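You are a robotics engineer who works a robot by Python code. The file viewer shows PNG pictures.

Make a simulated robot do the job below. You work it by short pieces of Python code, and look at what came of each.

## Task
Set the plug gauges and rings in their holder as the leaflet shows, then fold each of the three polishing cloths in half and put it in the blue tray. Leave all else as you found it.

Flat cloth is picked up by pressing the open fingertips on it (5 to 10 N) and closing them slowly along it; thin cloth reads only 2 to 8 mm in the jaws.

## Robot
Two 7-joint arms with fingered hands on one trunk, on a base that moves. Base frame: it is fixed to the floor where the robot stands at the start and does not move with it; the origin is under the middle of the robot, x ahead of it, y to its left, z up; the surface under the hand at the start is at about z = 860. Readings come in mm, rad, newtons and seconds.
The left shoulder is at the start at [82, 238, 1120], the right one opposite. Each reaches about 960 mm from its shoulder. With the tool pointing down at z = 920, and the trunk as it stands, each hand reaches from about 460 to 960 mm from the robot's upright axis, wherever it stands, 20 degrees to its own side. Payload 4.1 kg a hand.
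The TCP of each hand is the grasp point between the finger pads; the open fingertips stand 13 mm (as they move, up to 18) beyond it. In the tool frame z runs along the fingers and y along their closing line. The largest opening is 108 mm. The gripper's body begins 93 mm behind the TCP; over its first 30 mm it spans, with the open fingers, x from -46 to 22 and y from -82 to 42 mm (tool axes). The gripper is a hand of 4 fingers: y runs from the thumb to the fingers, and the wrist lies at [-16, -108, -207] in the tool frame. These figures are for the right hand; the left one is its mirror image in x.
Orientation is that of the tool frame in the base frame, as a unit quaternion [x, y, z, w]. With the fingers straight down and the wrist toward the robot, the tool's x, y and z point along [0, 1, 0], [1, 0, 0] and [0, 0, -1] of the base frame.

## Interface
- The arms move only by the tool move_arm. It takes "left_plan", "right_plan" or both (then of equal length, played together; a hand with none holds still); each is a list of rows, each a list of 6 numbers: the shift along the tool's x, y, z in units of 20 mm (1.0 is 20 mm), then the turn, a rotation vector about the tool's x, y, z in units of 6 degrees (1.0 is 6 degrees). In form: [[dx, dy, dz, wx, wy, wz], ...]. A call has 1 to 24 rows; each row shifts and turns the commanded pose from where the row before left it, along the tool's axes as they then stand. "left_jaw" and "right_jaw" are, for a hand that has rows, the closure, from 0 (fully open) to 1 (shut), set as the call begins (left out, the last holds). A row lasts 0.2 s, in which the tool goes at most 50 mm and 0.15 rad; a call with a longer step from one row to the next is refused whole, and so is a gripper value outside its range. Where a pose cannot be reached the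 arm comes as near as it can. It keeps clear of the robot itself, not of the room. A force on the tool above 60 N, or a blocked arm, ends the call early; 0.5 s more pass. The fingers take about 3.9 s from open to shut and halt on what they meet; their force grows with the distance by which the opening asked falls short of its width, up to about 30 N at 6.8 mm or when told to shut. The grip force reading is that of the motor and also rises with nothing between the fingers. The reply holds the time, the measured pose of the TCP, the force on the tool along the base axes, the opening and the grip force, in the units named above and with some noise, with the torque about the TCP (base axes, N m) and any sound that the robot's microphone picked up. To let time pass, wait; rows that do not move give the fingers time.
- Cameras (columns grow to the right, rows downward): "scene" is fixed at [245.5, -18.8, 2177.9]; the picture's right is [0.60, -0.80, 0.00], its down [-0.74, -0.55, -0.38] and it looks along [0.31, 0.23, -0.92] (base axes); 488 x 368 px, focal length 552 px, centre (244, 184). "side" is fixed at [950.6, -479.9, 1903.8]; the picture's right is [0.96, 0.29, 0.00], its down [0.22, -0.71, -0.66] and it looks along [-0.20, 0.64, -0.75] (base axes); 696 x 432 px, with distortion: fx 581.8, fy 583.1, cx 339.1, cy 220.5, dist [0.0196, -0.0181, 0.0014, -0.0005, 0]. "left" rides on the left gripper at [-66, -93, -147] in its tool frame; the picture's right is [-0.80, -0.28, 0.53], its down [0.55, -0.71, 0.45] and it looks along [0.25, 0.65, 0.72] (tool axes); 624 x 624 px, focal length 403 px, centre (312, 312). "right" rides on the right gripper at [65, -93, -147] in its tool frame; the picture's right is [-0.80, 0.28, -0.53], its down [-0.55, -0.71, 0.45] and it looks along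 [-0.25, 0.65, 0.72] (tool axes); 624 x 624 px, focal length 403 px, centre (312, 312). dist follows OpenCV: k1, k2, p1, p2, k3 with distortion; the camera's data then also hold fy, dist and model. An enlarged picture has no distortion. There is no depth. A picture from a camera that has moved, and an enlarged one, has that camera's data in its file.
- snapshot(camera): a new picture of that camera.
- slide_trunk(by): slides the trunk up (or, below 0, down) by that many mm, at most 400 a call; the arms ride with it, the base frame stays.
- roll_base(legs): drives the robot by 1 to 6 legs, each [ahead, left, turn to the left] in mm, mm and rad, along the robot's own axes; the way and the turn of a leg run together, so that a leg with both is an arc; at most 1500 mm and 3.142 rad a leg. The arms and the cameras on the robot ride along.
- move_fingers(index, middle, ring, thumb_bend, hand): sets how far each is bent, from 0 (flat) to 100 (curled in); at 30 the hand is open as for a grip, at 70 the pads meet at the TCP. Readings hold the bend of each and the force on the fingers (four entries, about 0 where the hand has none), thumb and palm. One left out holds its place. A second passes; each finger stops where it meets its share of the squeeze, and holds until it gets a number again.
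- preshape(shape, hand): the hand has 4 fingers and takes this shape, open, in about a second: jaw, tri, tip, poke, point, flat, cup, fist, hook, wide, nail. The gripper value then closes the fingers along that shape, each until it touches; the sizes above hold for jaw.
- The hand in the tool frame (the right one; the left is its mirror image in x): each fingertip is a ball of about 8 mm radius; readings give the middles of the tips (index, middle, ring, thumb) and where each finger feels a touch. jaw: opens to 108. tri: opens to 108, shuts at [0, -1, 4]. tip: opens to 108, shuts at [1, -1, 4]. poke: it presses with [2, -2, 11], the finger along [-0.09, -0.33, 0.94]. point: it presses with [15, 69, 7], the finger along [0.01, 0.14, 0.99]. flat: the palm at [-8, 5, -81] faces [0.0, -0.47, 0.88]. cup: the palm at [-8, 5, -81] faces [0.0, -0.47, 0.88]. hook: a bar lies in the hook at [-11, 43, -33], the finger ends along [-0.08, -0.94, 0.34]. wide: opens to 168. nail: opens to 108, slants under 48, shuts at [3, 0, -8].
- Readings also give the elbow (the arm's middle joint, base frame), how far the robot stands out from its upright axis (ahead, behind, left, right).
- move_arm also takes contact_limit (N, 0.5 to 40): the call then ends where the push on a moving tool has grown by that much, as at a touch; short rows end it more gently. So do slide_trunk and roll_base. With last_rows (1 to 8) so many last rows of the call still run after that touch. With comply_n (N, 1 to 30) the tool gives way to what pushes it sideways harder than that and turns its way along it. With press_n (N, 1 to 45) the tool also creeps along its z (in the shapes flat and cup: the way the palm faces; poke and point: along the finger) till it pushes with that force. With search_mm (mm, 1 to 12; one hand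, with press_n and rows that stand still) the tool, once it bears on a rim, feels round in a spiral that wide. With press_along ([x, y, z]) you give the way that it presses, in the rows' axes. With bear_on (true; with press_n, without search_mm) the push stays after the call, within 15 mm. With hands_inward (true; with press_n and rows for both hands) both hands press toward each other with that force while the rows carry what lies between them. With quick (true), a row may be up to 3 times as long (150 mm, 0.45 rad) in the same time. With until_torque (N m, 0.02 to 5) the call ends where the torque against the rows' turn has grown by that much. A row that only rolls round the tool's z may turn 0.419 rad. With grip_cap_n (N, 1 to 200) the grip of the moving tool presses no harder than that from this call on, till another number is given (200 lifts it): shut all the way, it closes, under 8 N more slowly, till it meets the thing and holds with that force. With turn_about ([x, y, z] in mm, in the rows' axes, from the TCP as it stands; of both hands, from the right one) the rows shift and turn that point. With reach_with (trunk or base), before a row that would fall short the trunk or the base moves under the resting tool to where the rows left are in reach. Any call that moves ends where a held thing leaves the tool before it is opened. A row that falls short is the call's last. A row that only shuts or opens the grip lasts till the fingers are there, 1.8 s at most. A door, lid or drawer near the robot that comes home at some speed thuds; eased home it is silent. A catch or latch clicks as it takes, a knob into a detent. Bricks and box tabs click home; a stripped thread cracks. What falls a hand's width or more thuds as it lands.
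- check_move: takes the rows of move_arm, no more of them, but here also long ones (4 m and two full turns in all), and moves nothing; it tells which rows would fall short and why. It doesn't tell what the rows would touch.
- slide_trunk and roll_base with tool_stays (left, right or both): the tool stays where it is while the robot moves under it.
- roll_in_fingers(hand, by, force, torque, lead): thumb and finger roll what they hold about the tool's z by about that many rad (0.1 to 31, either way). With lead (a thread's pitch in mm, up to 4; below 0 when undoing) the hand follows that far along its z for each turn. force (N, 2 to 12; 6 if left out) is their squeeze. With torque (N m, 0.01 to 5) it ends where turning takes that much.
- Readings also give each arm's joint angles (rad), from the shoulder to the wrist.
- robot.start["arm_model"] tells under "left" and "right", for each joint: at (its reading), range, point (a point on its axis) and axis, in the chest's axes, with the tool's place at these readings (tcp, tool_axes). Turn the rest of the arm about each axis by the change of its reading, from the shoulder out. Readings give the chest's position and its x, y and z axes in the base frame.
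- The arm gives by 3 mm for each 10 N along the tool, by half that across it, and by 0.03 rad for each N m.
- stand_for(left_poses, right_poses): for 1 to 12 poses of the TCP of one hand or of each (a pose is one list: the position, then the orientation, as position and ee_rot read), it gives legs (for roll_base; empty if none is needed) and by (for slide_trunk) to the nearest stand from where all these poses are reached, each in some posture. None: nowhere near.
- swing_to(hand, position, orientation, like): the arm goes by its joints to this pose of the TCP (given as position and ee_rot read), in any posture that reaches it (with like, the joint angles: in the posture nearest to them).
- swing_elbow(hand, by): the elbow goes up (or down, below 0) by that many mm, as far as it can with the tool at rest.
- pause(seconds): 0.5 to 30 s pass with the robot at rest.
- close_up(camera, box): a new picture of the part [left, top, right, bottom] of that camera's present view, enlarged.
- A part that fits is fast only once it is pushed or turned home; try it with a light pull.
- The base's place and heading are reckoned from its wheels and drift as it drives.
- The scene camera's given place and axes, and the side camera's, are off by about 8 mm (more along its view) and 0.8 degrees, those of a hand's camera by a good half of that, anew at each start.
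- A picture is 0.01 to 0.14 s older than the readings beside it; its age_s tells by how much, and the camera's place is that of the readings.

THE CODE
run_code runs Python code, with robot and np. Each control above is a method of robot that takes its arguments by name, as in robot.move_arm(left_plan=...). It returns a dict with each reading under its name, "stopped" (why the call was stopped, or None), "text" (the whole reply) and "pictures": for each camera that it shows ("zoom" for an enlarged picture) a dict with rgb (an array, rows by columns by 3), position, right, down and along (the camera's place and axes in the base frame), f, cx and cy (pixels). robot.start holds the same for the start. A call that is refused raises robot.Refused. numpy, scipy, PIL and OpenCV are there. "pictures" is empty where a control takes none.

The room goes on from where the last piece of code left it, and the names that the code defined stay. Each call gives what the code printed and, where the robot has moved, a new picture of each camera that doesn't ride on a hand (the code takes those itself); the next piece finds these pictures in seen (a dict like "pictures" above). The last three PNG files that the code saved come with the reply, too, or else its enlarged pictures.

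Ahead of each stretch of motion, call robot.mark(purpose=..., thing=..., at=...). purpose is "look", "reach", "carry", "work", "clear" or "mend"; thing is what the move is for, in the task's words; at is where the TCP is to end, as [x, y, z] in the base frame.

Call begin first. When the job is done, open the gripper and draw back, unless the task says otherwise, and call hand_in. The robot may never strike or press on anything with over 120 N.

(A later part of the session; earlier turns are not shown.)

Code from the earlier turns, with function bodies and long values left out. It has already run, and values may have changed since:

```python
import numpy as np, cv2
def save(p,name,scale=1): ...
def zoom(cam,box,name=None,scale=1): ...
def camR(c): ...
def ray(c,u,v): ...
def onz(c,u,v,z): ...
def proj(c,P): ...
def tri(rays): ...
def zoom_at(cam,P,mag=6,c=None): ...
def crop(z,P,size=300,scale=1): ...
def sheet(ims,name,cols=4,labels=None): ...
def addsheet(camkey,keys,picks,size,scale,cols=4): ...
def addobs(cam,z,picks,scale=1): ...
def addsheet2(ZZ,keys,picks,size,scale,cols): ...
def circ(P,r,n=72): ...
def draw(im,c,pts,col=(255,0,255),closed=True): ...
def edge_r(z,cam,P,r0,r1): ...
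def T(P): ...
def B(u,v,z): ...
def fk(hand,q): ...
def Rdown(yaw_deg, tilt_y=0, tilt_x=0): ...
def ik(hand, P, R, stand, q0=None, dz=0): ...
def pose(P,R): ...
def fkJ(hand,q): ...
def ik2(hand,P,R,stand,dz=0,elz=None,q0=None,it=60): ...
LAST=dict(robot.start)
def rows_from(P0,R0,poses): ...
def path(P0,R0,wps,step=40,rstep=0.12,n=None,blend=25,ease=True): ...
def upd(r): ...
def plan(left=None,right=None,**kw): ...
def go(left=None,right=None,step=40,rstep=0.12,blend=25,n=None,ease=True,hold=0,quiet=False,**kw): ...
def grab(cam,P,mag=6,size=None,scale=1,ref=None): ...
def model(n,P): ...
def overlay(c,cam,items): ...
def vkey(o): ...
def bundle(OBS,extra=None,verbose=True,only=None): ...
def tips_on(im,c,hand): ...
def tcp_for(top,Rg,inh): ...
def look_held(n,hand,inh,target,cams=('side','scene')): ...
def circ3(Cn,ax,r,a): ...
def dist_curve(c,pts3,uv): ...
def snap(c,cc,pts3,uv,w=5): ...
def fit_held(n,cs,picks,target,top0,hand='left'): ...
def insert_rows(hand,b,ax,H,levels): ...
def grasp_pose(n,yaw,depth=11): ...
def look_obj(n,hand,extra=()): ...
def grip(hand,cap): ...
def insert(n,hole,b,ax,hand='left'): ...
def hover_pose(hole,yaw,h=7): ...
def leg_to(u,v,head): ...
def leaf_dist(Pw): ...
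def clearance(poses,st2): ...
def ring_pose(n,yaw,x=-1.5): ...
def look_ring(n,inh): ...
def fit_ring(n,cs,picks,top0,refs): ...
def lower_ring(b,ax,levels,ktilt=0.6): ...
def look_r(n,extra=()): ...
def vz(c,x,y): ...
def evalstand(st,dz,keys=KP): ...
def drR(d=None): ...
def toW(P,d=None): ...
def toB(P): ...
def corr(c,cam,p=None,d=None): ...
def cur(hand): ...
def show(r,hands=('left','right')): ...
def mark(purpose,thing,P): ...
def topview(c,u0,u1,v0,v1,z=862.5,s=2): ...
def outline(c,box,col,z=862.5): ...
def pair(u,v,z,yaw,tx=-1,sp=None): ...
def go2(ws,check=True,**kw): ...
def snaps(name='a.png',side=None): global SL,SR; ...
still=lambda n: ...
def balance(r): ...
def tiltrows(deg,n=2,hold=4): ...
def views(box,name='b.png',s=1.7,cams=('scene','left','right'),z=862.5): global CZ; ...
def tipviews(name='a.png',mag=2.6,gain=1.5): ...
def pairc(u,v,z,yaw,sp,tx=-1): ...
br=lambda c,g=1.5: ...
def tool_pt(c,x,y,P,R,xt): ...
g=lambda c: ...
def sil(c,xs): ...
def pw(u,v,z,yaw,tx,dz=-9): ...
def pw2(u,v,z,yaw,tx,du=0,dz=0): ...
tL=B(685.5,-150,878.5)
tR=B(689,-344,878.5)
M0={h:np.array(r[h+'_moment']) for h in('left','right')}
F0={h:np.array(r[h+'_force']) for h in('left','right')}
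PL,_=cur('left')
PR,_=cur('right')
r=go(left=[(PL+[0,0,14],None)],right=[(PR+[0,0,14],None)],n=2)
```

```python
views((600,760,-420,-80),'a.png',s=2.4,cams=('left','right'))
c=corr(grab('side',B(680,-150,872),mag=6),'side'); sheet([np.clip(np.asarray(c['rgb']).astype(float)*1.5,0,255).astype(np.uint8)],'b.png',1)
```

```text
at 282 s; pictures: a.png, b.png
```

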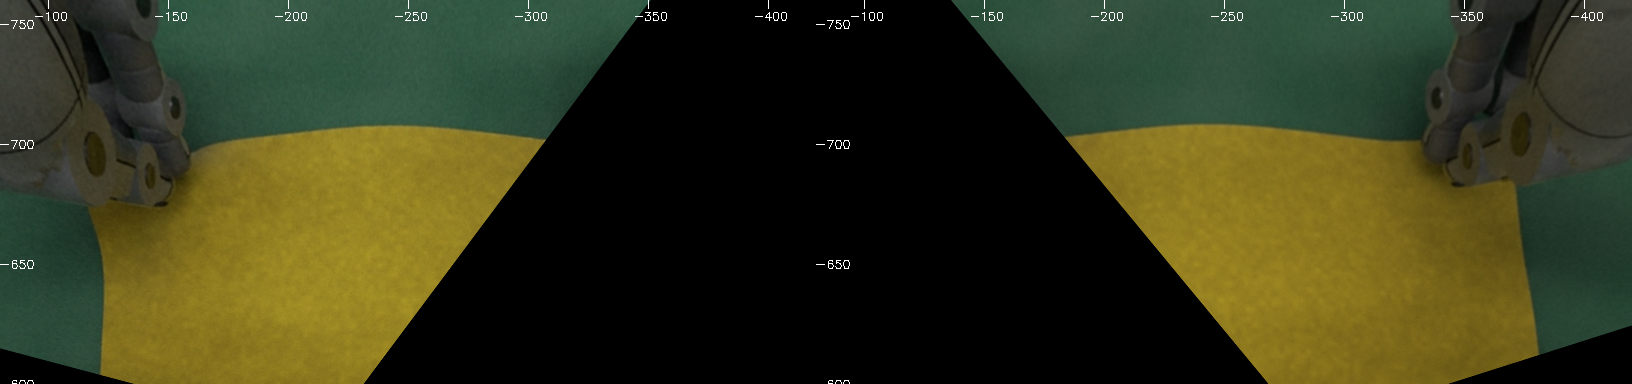

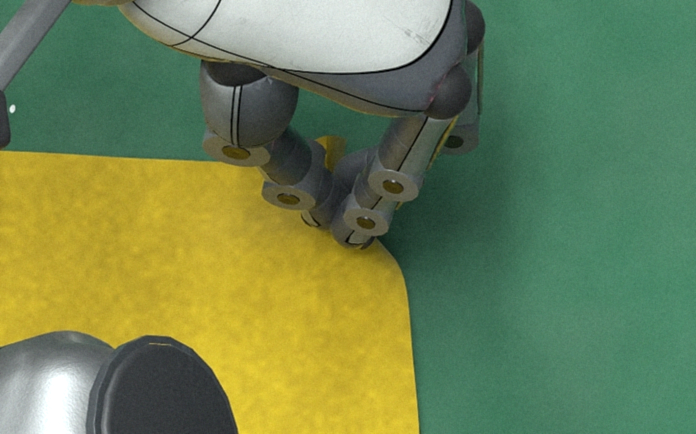

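```python
tR=B(690,-340,879)
mark('mend','yellow polishing cloth',tR)
r=go(right=[(tR,Rdown(1,0,0.3))],n=2,hold=4,right_jaw=0.77)
M0['right']=np.array(r['right_moment']); F0['right']=np.array(r['right_force'])
r=upd(robot.move_arm(right_plan=still(9),press_n=8)); show(r,['right']); print(r['right_touch'],r['right_fingertips'],T(np.array(r['right_moment'])-M0['right']))
tipviews()
```

```text
t 283.2 stopped None
right T [ 690.3 -339.8  879.1] rot(u,v,z) [0.1 0.5 1. ] F [-1.1, 0.2, -1.5] gap 23.5 grip 0.1 ff [0.1, 0.0, 0.1, 0.0, 0.1, 0.0] elbowT [ 561.4 -687.8 1156. ]
t 284.8 stopped stopped in row 6 (left hand): the held thing left the tool; the commanded pose is now the measured one
right T [ 690.4 -339.9  873.4] rot(u,v,z) [0.1 0.6 1.1] F [-1.1, 1.3, -0.5] gap 23.9 grip 0.0 ff [0.0, 0.0, 0.0, 0.0, 0.0, 0.1] elbowT [ 560.7 -686.5 1153. ]
Traceback (most recent call last):
  File "code126", line 5, in <module>
    r=upd(robot.move_arm(right_plan=still(9),press_n=8)); show(r,['right']); print(r['right_touch'],r['right_fingertips'],T(np.array(r['right_moment'])-M0['right']))
                                                                                   ~^^^^^^^^^^^^^^^
KeyError: 'right_touch'
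at 285 s; pictures: scene, side
```

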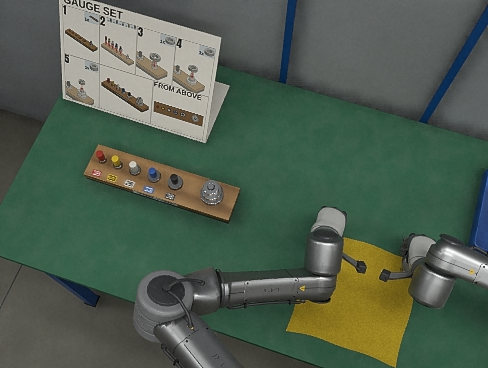

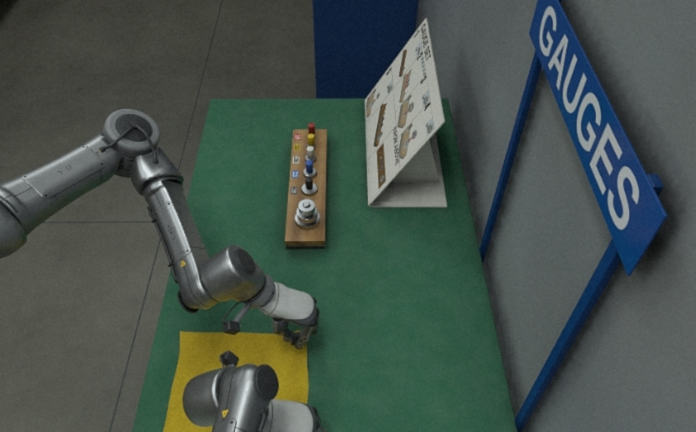

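```python
show(LAST|{'stopped':None}); print(LAST['left_fingertips'])
snaps('c.png'); views((600,760,-420,-80),'a.png',s=2.4,cams=('left','right'))
c=corr(grab('side',B(680,-150,872),mag=6),'side'); sheet([np.clip(np.asarray(c['rgb']).astype(float)*1.5,0,255).astype(np.uint8)],'b.png',1)
```

```text
t 284.8 stopped None
left T [ 685.3 -150.1  884.3] rot(u,v,z) [-0.1  0.7  1.2] F [-1.2, 0.1, 0.2] gap 0.0 grip 13.8 ff [0.0, 0.0, 0.0, 0.0, 0.0, 0.0] elbowT [ 357.4  115.5 1166. ]
right T [ 690.4 -339.9  873.4] rot(u,v,z) [0.1 0.6 1.1] F [-1.1, 1.3, -0.5] gap 23.9 grip 0.0 ff [0.0, 0.0, 0.0, 0.0, 0.0, 0.1] elbowT [ 560.7 -686.5 1153. ]
[[-8.4, 2.3, 3.6], [9.9, -2.3, 1.1], [26.9, -4.4, -71.6], [-0.3, -7.4, 2.2]]
at 285 s; pictures: c.png, a.png, b.png
```

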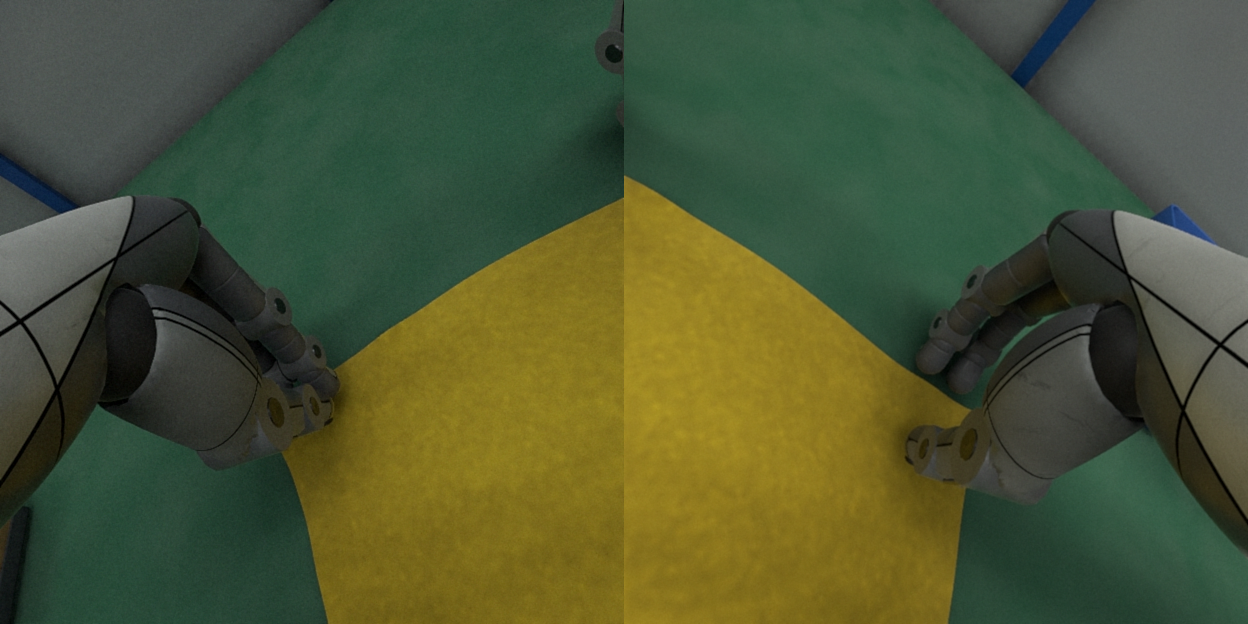

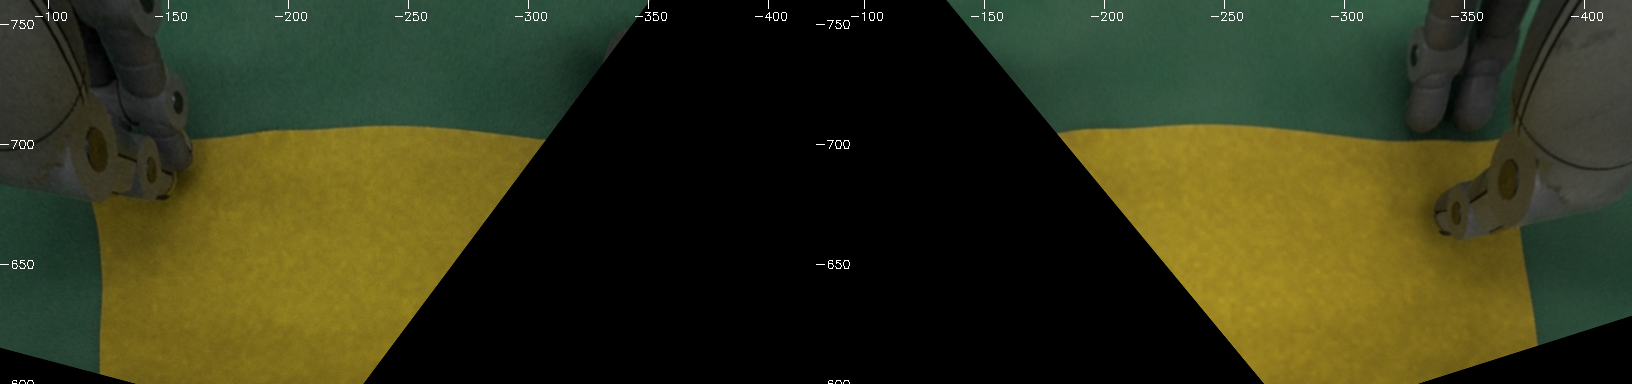

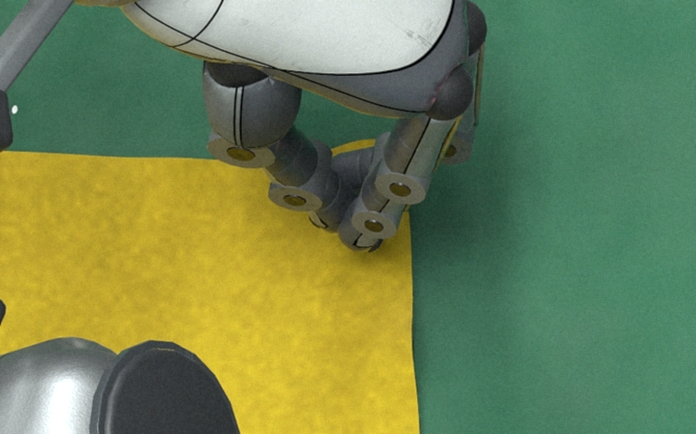

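```python
tL=B(690,-153,879)
mark('mend','yellow polishing cloth',tL)
r=go(left=[(tL,Rdown(1,0,0.0))],n=2,hold=4,left_jaw=0.77)
M0['left']=np.array(r['left_moment']); F0['left']=np.array(r['left_force'])
r=upd(robot.move_arm(left_plan=still(9),right_plan=still(9),press_n=8)); show(r); balance(r)
tipviews()
```

```text
t 286.3 stopped None
left T [ 689.6 -153.   879.1] rot(u,v,z) [0.  0.2 1.2] F [-1.1, 0.4, 0.6] gap 23.2 grip 0.1 ff [0.0, 0.1, 0.1, 0.0, 0.0, 0.0] elbowT [ 360.7  112.4 1159. ]
t 288.3 stopped None
left T [ 689.6 -154.2  873.1] rot(u,v,z) [-0.1 -0.1  1.1] F [-1.0, -1.8, 7.5] gap 25.8 grip 0.1 ff [2.0, 0.2, 0.0, 0.0, 0.3, 0.1] elbowT [ 359.4  111.7 1154. ]
right T [ 690.7 -340.   873. ] rot(u,v,z) [0.1 0.6 1.1] F [0.5, -1.1, 6.7] gap 26.2 grip 0.1 ff [0.3, 1.7, 0.0, 0.0, 0.0, 0.1] elbowT [ 561.  -685.6 1153. ]
left dF [ 0.1 -2.2  6.9] dM [0.12, 0.12, -0.03] centre of push (u) -17 [[-9.0, 20.0, 4.3], [8.8, 20.3, 3.9], [27.1, -8.3, -59.5], [0.9, -21.0, 2.8]] [[-10.5, 20.1, 13.2], None, None, None]
right dF [ 1.6 -1.3  8.2] dM [-0.05, 0.18, -0.11] centre of push (u) -22 [[9.2, 19.5, 3.9], [-10.0, 20.7, 3.4], [-27.0, -7.4, -60.0], [-1.6, -21.3, 2.7]] [None, [-14.0, 18.5, 13.6], None, None]
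at 288 s; pictures: scene, side, a.png
```

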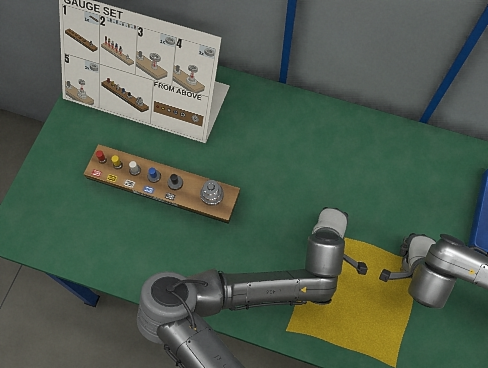

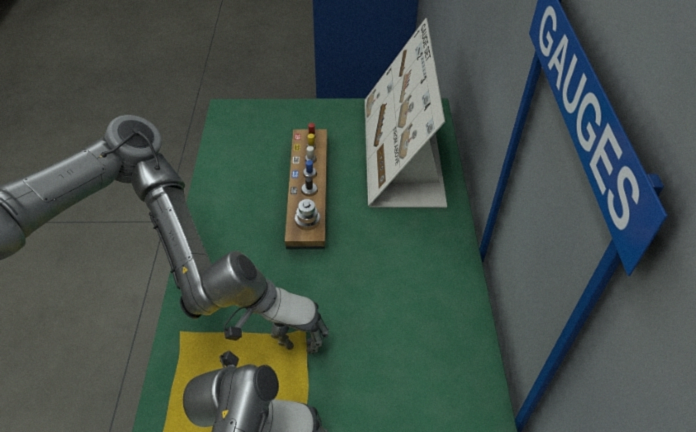

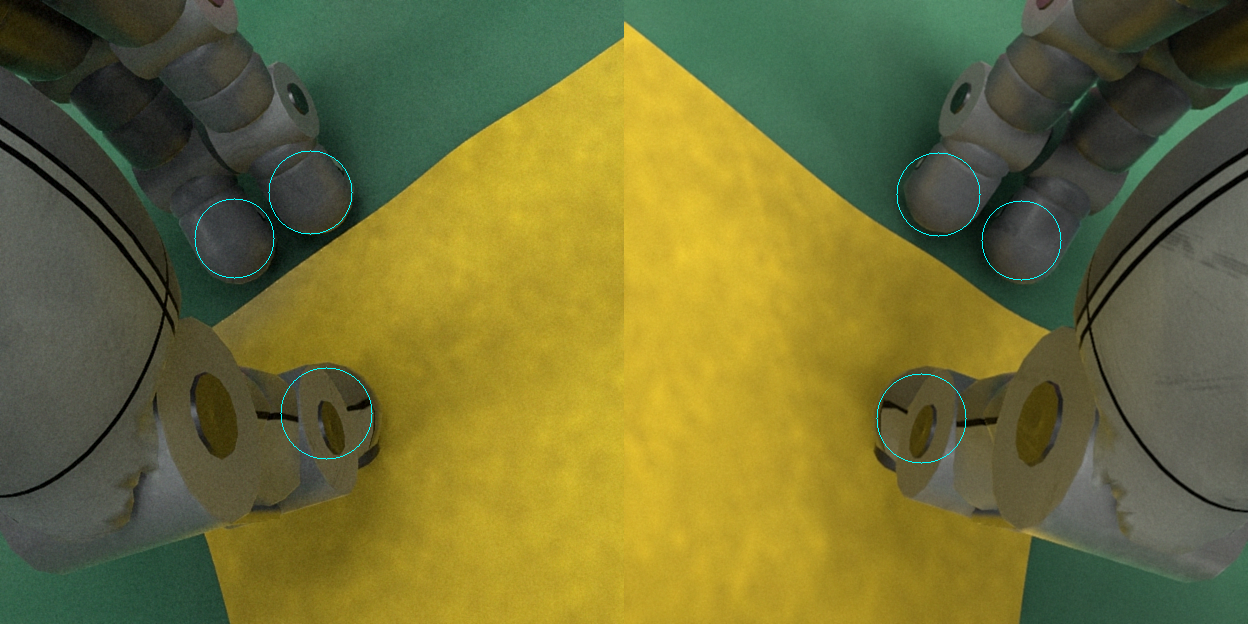

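```python
r=upd(robot.move_arm(left_plan=still(9),right_plan=still(9),left_jaw=1.0,right_jaw=1.0,grip_cap_n=14,press_n=7)); show(r)
for h in('left','right'): print(LAST[h+'_fingertips'],LAST[h+'_bend'])
tipviews(mag=3.5,gain=1.4)
c=corr(grab('side',B(680,-150,872),mag=6),'side'); sheet([np.clip(np.asarray(c['rgb']).astype(float)*1.5,0,255).astype(np.uint8)],'b.png',1)
```

```text
t 292.0 stopped None
left T [ 690.6 -155.   874. ] rot(u,v,z) [-0.2 -0.1  1.1] F [2.6, -1.8, 6.8] gap 0.0 grip 14.7 ff [0.0, 0.0, 0.1, 0.0, 0.0, 0.0] elbowT [ 360.4  111.4 1154. ]
right T [ 689.2 -338.6  874. ] rot(u,v,z) [0.3 0.5 1.1] F [-1.3, 1.6, 6.4] gap 0.0 grip 14.0 ff [0.1, 0.0, 0.1, 0.0, 0.0, 0.1] elbowT [ 561.  -685.6 1153. ]
[[-9.5, -2.6, 2.3], [11.3, 1.8, 4.4], [28.2, -4.1, -71.1], [-1.5, -9.0, 2.4]] [72.0, 71.0, 100.0, 67.0]
[[9.1, -1.0, 3.7], [-12.7, -2.0, 3.6], [-26.8, -4.1, -71.2], [0.4, -16.5, 3.1]] [71.0, 72.0, 100.0, 65.0]
at 292 s; pictures: scene, side, a.png, b.png
```

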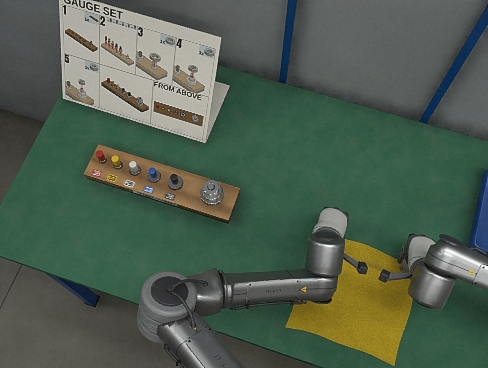

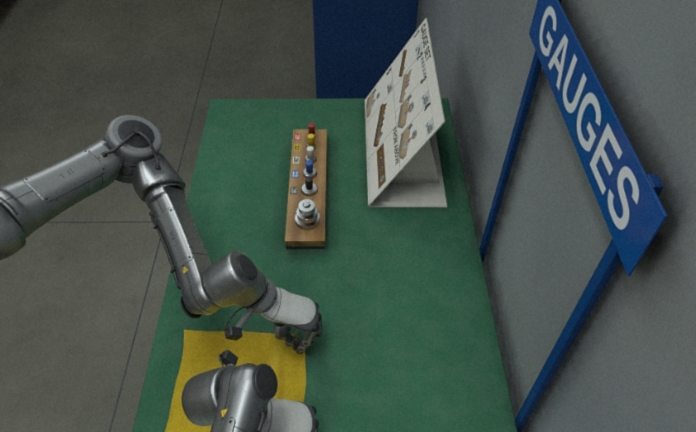

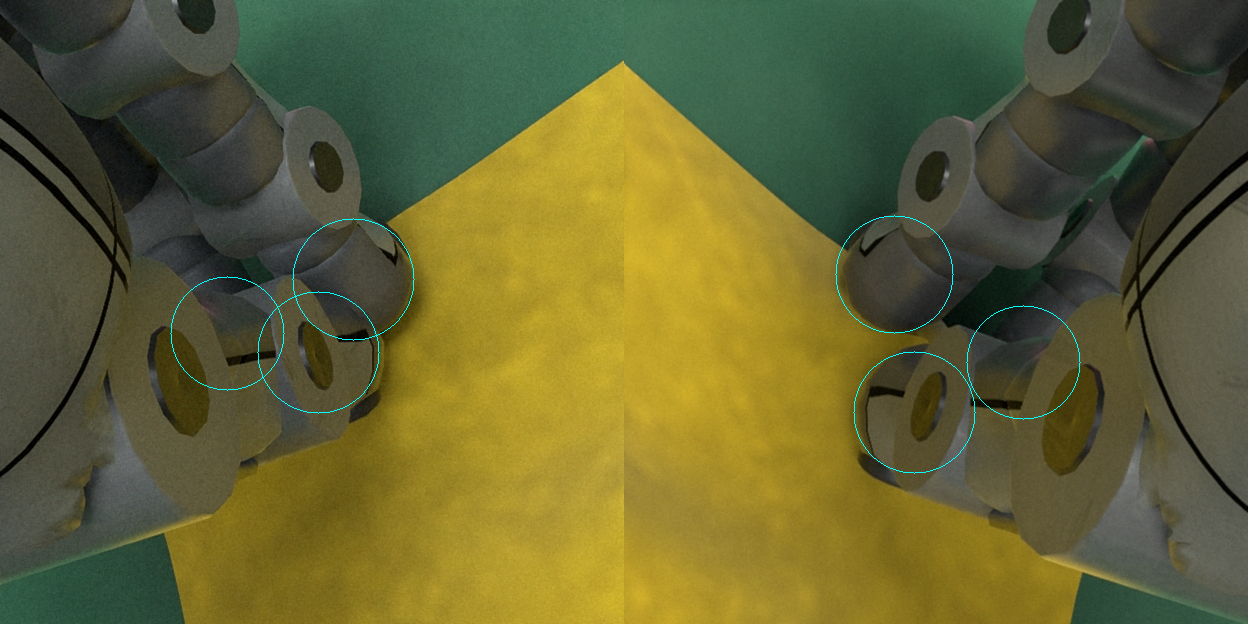

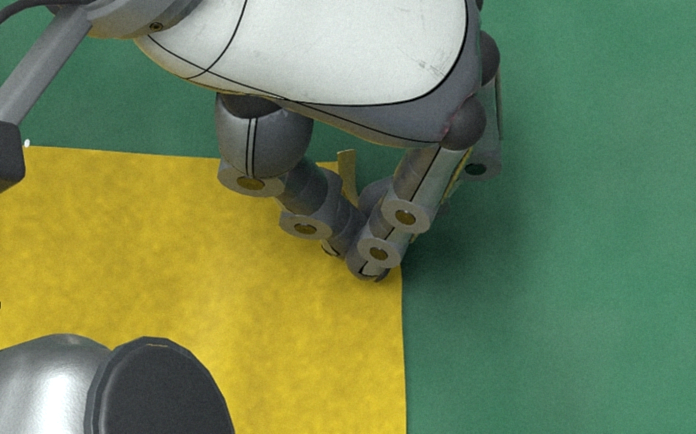

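```python
for ty in (1.5,-1.5):
    R=Rdown(1,ty,0); print(ty,'index z',(R@[-9,20,4.3])[2].round(2),'middle z',(R@[9,20,3.9])[2].round(2),'thumb',(R@[0.9,-21,2.8])[2].round(2))
PL,_=cur('left')
ty=1.5 if (Rdown(1,1.5,0)@[-9,0,0])[2]>0 else -1.5
tL=B(685,-152,881)
mark('mend','yellow polishing cloth',tL)
r=go(left=[(tL,Rdown(1,ty,0.0))],n=2,hold=4,left_jaw=0.72)
print(r['left_fingertips'])
snaps('c.png'); views((600,760,-420,-80),'a.png',s=2.4,cams=('left','right'))
c=corr(grab('side',B(680,-150,872),mag=6),'side'); sheet([np.clip(np.asarray(c['rgb']).astype(float)*1.5,0,255).astype(np.uint8)],'b.png',1)
```

```text
1.5 index z -4.53 middle z -3.66 thumb -2.78
-1.5 index z -4.06 middle z -4.13 thumb -2.82
t 293.7 stopped None
left T [ 683.4 -150.6  877.7] rot(u,v,z) [-1.6 -0.   0.9] F [1.4, 0.7, 1.0] gap 31.5 grip 0.0 ff [0.0, 0.0, 0.1, 0.0, 0.0, 0.0] elbowT [ 351.7  117.3 1160. ]
[[-10.2, 22.9, 4.1], [9.8, 22.5, 5.7], [27.3, -7.5, -59.3], [1.2, -24.2, 2.8]]
at 294 s; pictures: scene, side, c.png, a.png, b.png
```

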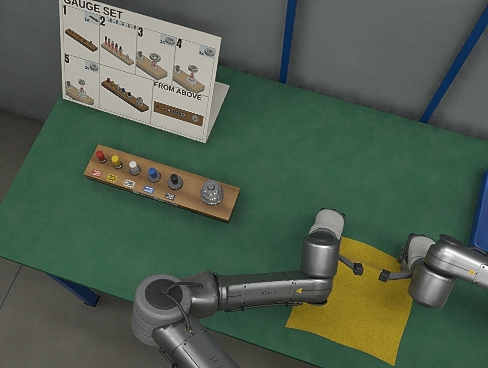

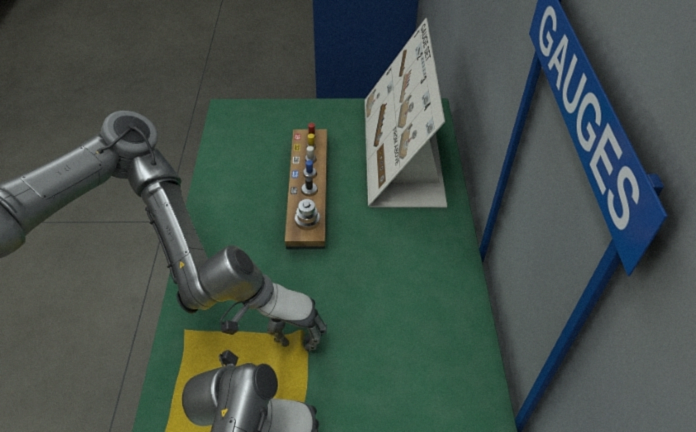

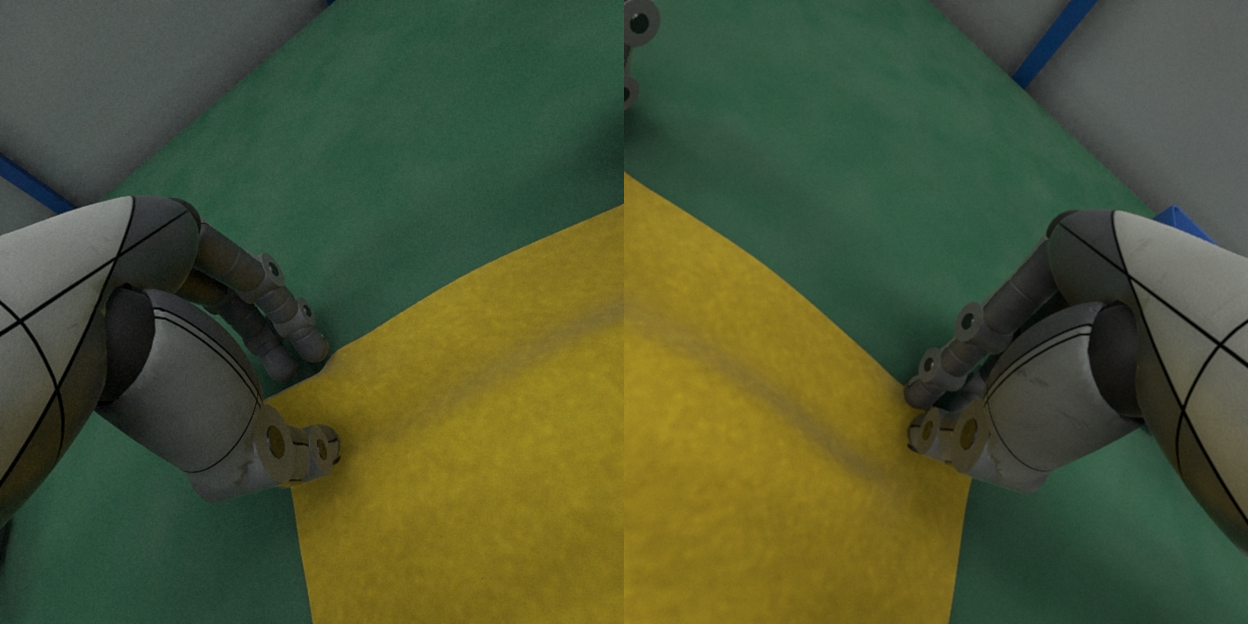

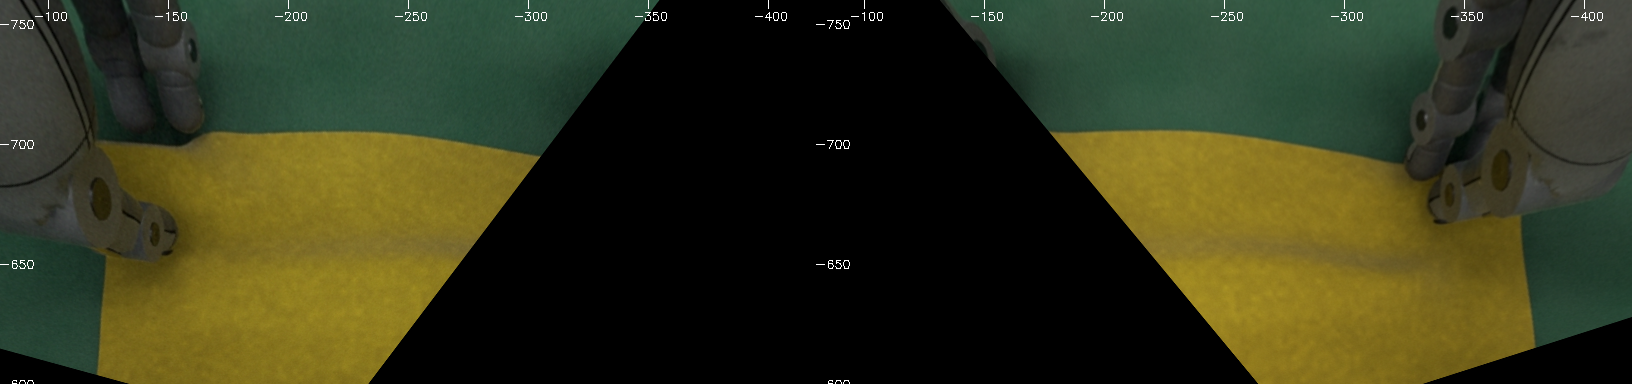

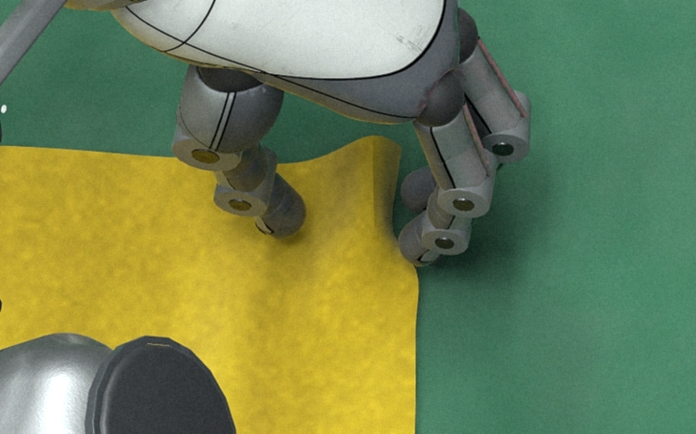

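```python
M0['left']=np.array(LAST['left_moment']); F0['left']=np.array(LAST['left_force'])
r=upd(robot.move_arm(left_plan=[[0,1.5/20,0,0,0,0]]+still(7),press_n=7)); show(r); print(r.get('left_touch'))
tipviews()
c=corr(grab('side',B(680,-150,872),mag=6),'side'); sheet([np.clip(np.asarray(c['rgb']).astype(float)*1.5,0,255).astype(np.uint8)],'b.png',1)
```

```text
t 295.8 stopped None
left T [ 685.4 -150.2  873.8] rot(u,v,z) [-1.5  0.2  0.9] F [-0.2, -0.7, 5.9] gap 29.4 grip 0.1 ff [0.0, 0.1, 0.0, 0.0, 0.0, 0.0] elbowT [ 352.4  116.  1157. ]
right T [ 689.3 -338.6  873.8] rot(u,v,z) [0.2 0.5 1.1] F [-0.9, 1.9, 6.7] gap 0.0 grip 14.5 ff [0.0, 0.0, 0.1, 0.0, 0.1, 0.1] elbowT [ 561.  -685.6 1153. ]
None
at 296 s; pictures: scene, side, a.png, b.png
```

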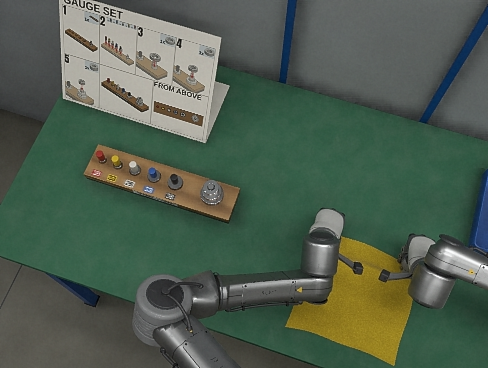

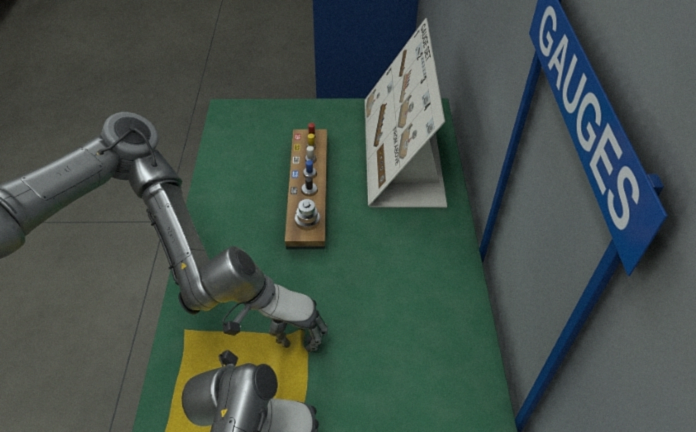

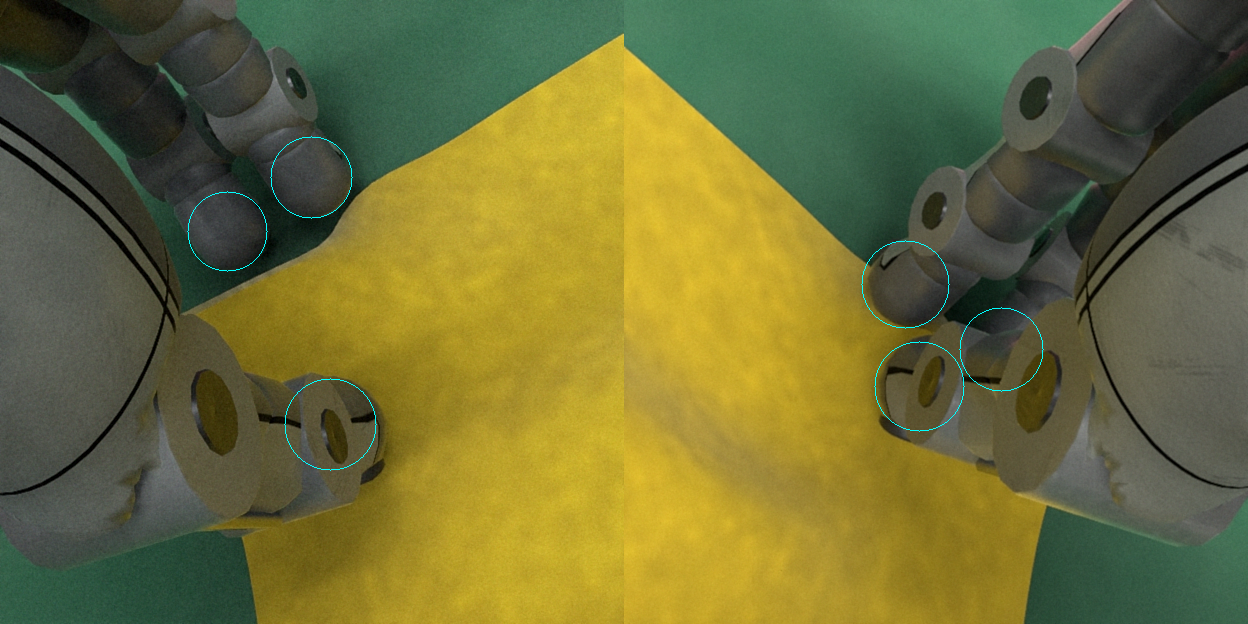

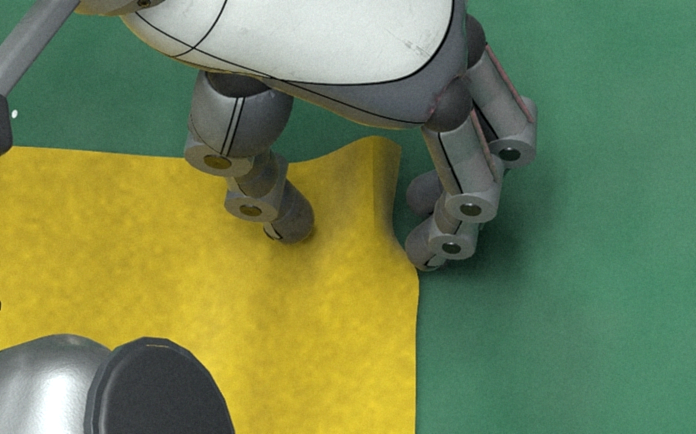

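```python
r=upd(robot.move_arm(left_plan=still(9),left_jaw=1.0,grip_cap_n=14,press_n=6)); show(r)
for h in('left','right'): print(LAST[h+'_fingertips'],LAST[h+'_bend'])
tipviews(mag=3.5,gain=1.4)
c=corr(grab('side',B(680,-150,872),mag=6),'side'); sheet([np.clip(np.asarray(c['rgb']).astype(float)*1.5,0,255).astype(np.uint8)],'b.png',1)
```

```text
t 299.9 stopped None
left T [ 684.7 -150.6  872.6] rot(u,v,z) [-1.5  0.1  0.9] F [-0.7, 0.3, 6.7] gap 0.0 grip 14.2 ff [0.1, 0.0, 0.0, 0.1, 0.0, 0.0] elbowT [ 352.1  115.1 1156. ]
right T [ 689.3 -338.6  873.9] rot(u,v,z) [0.2 0.5 1.1] F [-0.6, 1.6, 6.3] gap 0.0 grip 13.9 ff [0.1, 0.0, 0.0, 0.1, 0.0, 0.0] elbowT [ 561.  -685.6 1153. ]
[[-9.8, -1.1, 2.9], [10.9, -1.1, 4.1], [26.8, -3.8, -70.6], [0.4, -13.5, 3.1]] [71.0, 72.0, 100.0, 65.0]
[[9.1, -1.0, 3.7], [-12.7, -2.0, 3.6], [-26.8, -4.1, -71.2], [0.4, -16.5, 3.1]] [71.0, 72.0, 100.0, 65.0]
at 300 s; pictures: scene, side, a.png, b.png
```

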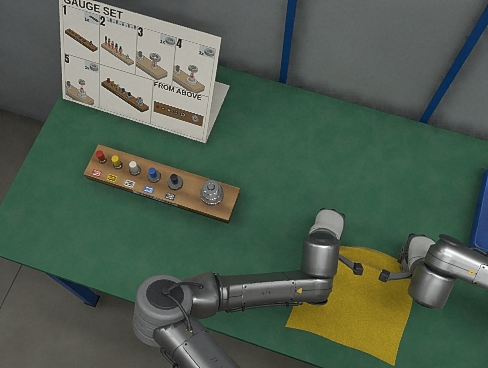

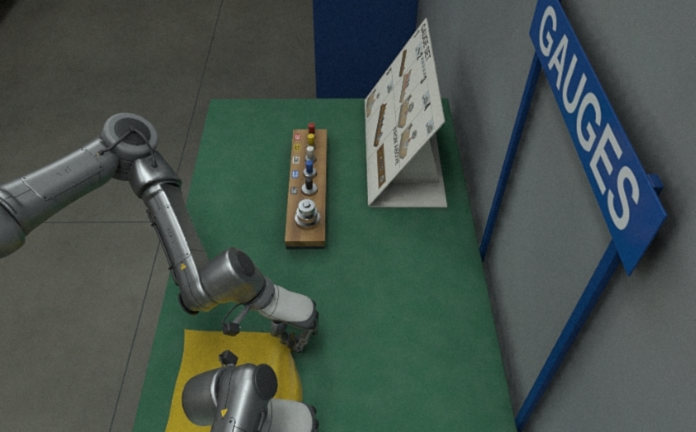

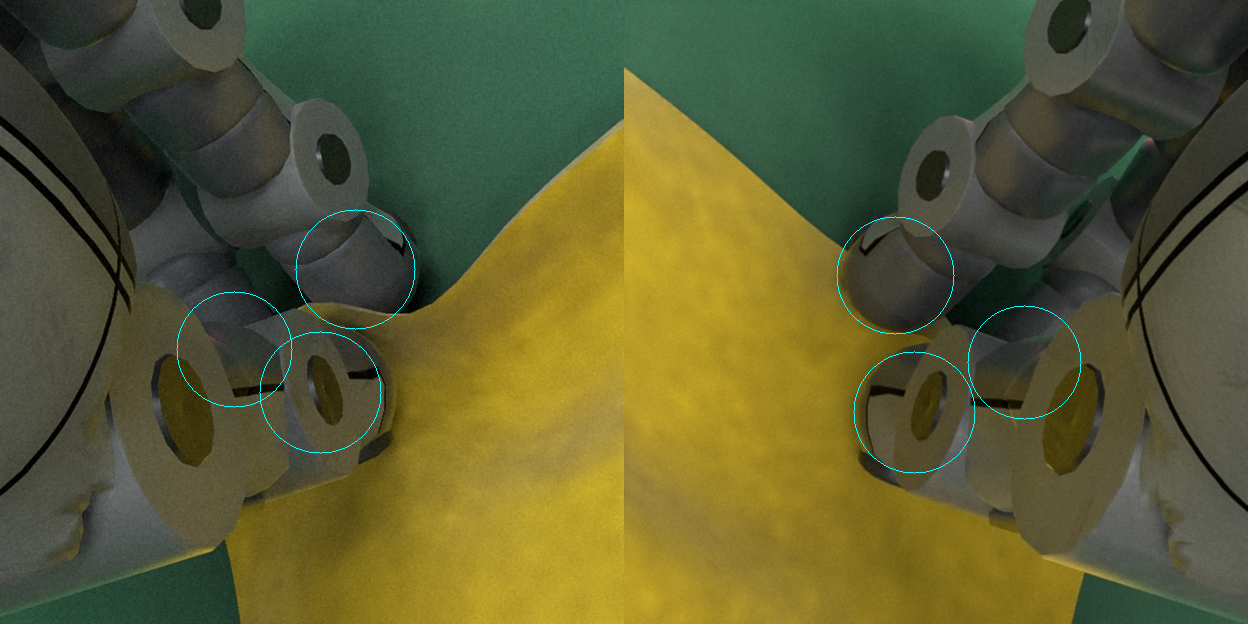

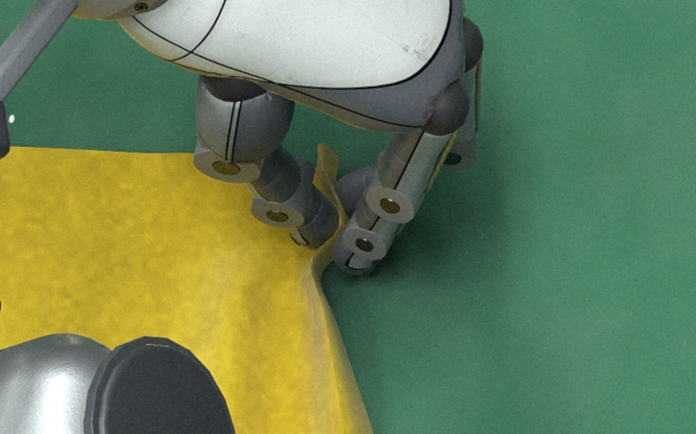

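```python
sp=94
w=[pairc(689,-244.6,900,1.2,sp,0),pairc(703,-244.6,928,1,sp,0)]
mark('work','yellow polishing cloth',w[-1][0][0])
r=go2(w,step=15,blend=15)
for h in('left','right'): print(LAST[h+'_fingertips'],LAST[h+'_bend'])
snaps('a.png'); views((400,760,-440,-80),'b.png',s=2.0,cams=('scene','side'))
```

```text
t 301.6 stopped None
left T [ 702.1 -150.7  927.1] rot(u,v,z) [ 0.2 -0.   1.1] F [-0.4, -0.4, -0.7] gap 0.0 grip 14.0 ff [0.0, 0.0, 0.0, 0.0, 0.0, 0.0] elbowT [ 364.4  114.3 1185. ]
right T [ 705.5 -339.6  925.3] rot(u,v,z) [0.2 0.1 1. ] F [0.0, 1.1, -1.7] gap 0.0 grip 14.5 ff [0.0, 0.0, 0.0, 0.0, 0.1, 0.0] elbowT [ 567.1 -689.5 1187. ]
[[-9.8, -1.1, 2.9], [10.9, -1.0, 2.7], [26.8, -3.8, -70.6], [0.4, -13.5, 3.1]] [71.0, 72.0, 100.0, 65.0]
[[9.1, -0.2, 3.6], [-12.8, -2.5, 2.9], [-26.8, -4.1, -71.2], [-0.4, -12.9, 1.8]] [71.0, 72.0, 100.0, 67.0]
at 302 s; pictures: scene, side, a.png, b.png
```

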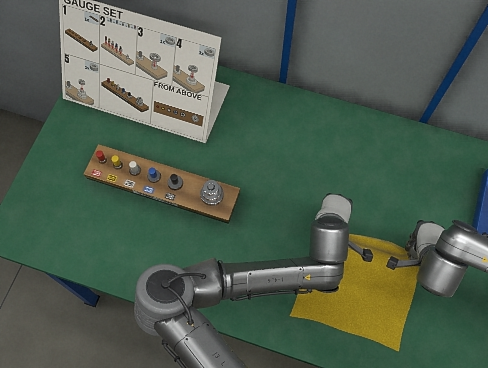

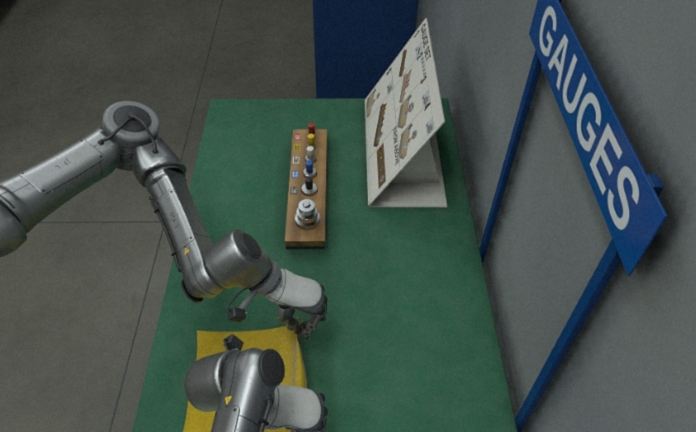

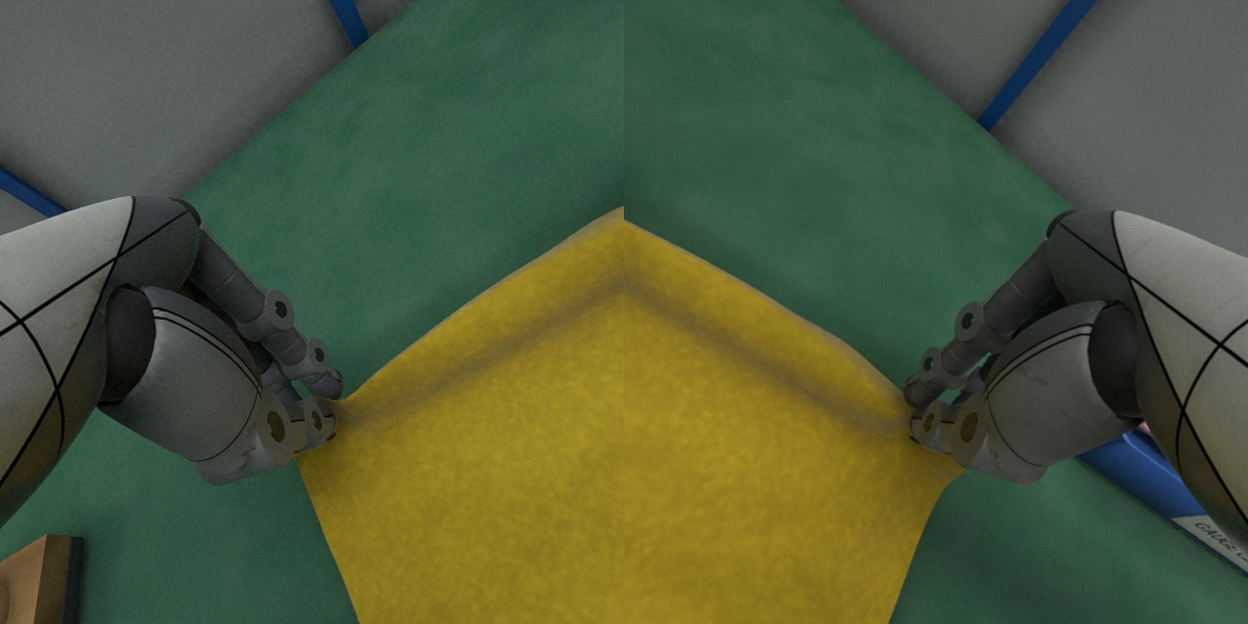

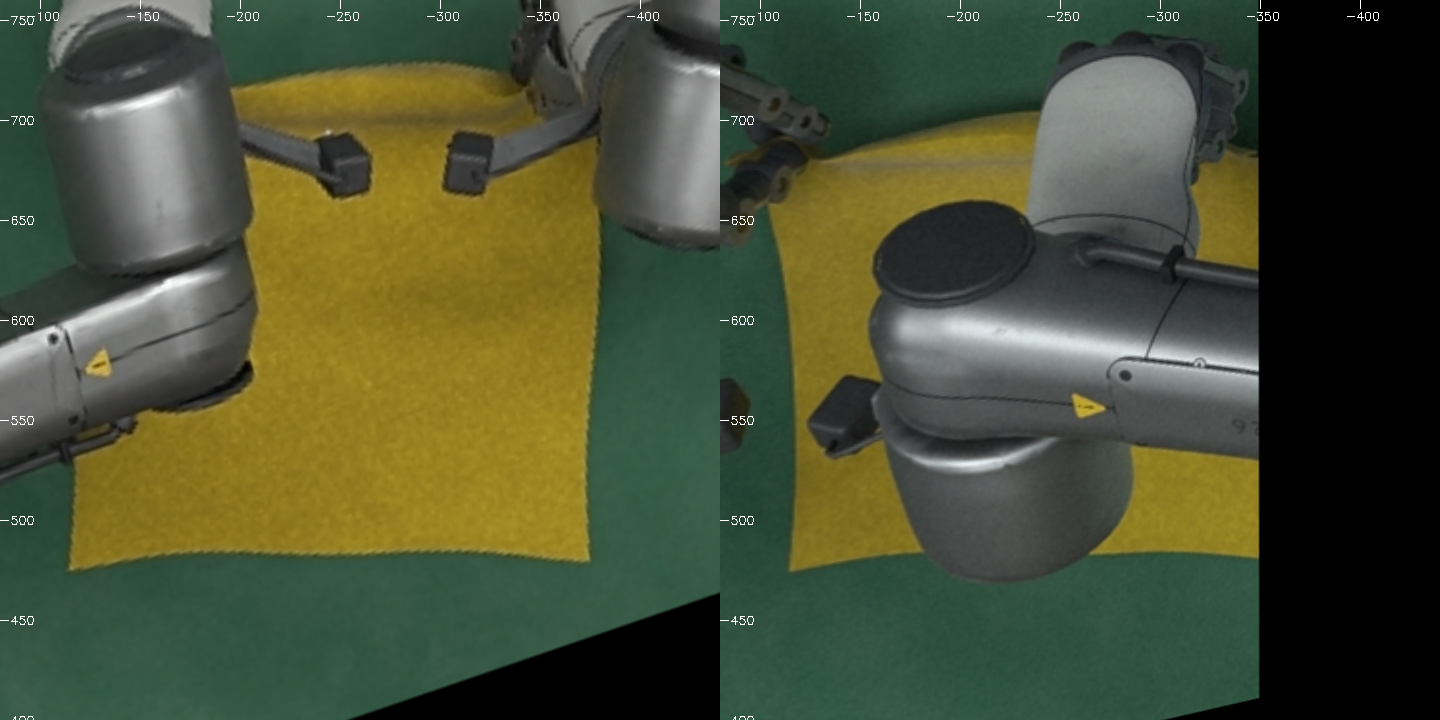

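```python
w=[pairc(754,-244.6,958,0.8,sp,0)]
w2=[pairc(695,-244.6,968,0.8,sp,0),pairc(645,-244.6,948,0.8,sp,0),pairc(622,-244.6,930,0.8,sp,0)]
mark('work','yellow polishing cloth',w2[-1][0][0])
r=go2(w+w2,step=20,blend=12)
for h in('left','right'): print(LAST[h+'_fingertips'],LAST[h+'_bend'])
snaps('a.png'); views((480,760,-420,-80),'b.png',s=1.8)
```

```text
t 304.5 stopped None
left T [ 620.8 -150.8  929.5] rot(u,v,z) [ 0.2 -0.   1.1] F [0.9, -0.1, 0.1] gap 0.0 grip 14.1 ff [0.1, 0.0, 0.1, 0.1, 0.0, 0.1] elbowT [ 318.1  137.2 1199. ]
right T [ 623.6 -339.3  928.7] rot(u,v,z) [-0.2 -0.3  0.9] F [-3.6, 1.8, -0.7] gap 0.0 grip 13.8 ff [0.1, 0.1, 0.1, 0.0, 0.1, 0.0] elbowT [ 566.7 -684.2 1184.1]
[[-9.8, -1.1, 2.9], [10.9, -1.0, 2.7], [26.8, -3.8, -70.6], [0.4, -13.5, 3.1]] [71.0, 72.0, 100.0, 65.0]
[[10.4, 0.0, 4.3], [-12.8, -2.5, 2.9], [-26.8, -4.1, -71.2], [0.4, -11.9, 2.7]] [71.0, 72.0, 100.0, 68.0]
at 305 s; pictures: scene, side, a.png, b.png
```

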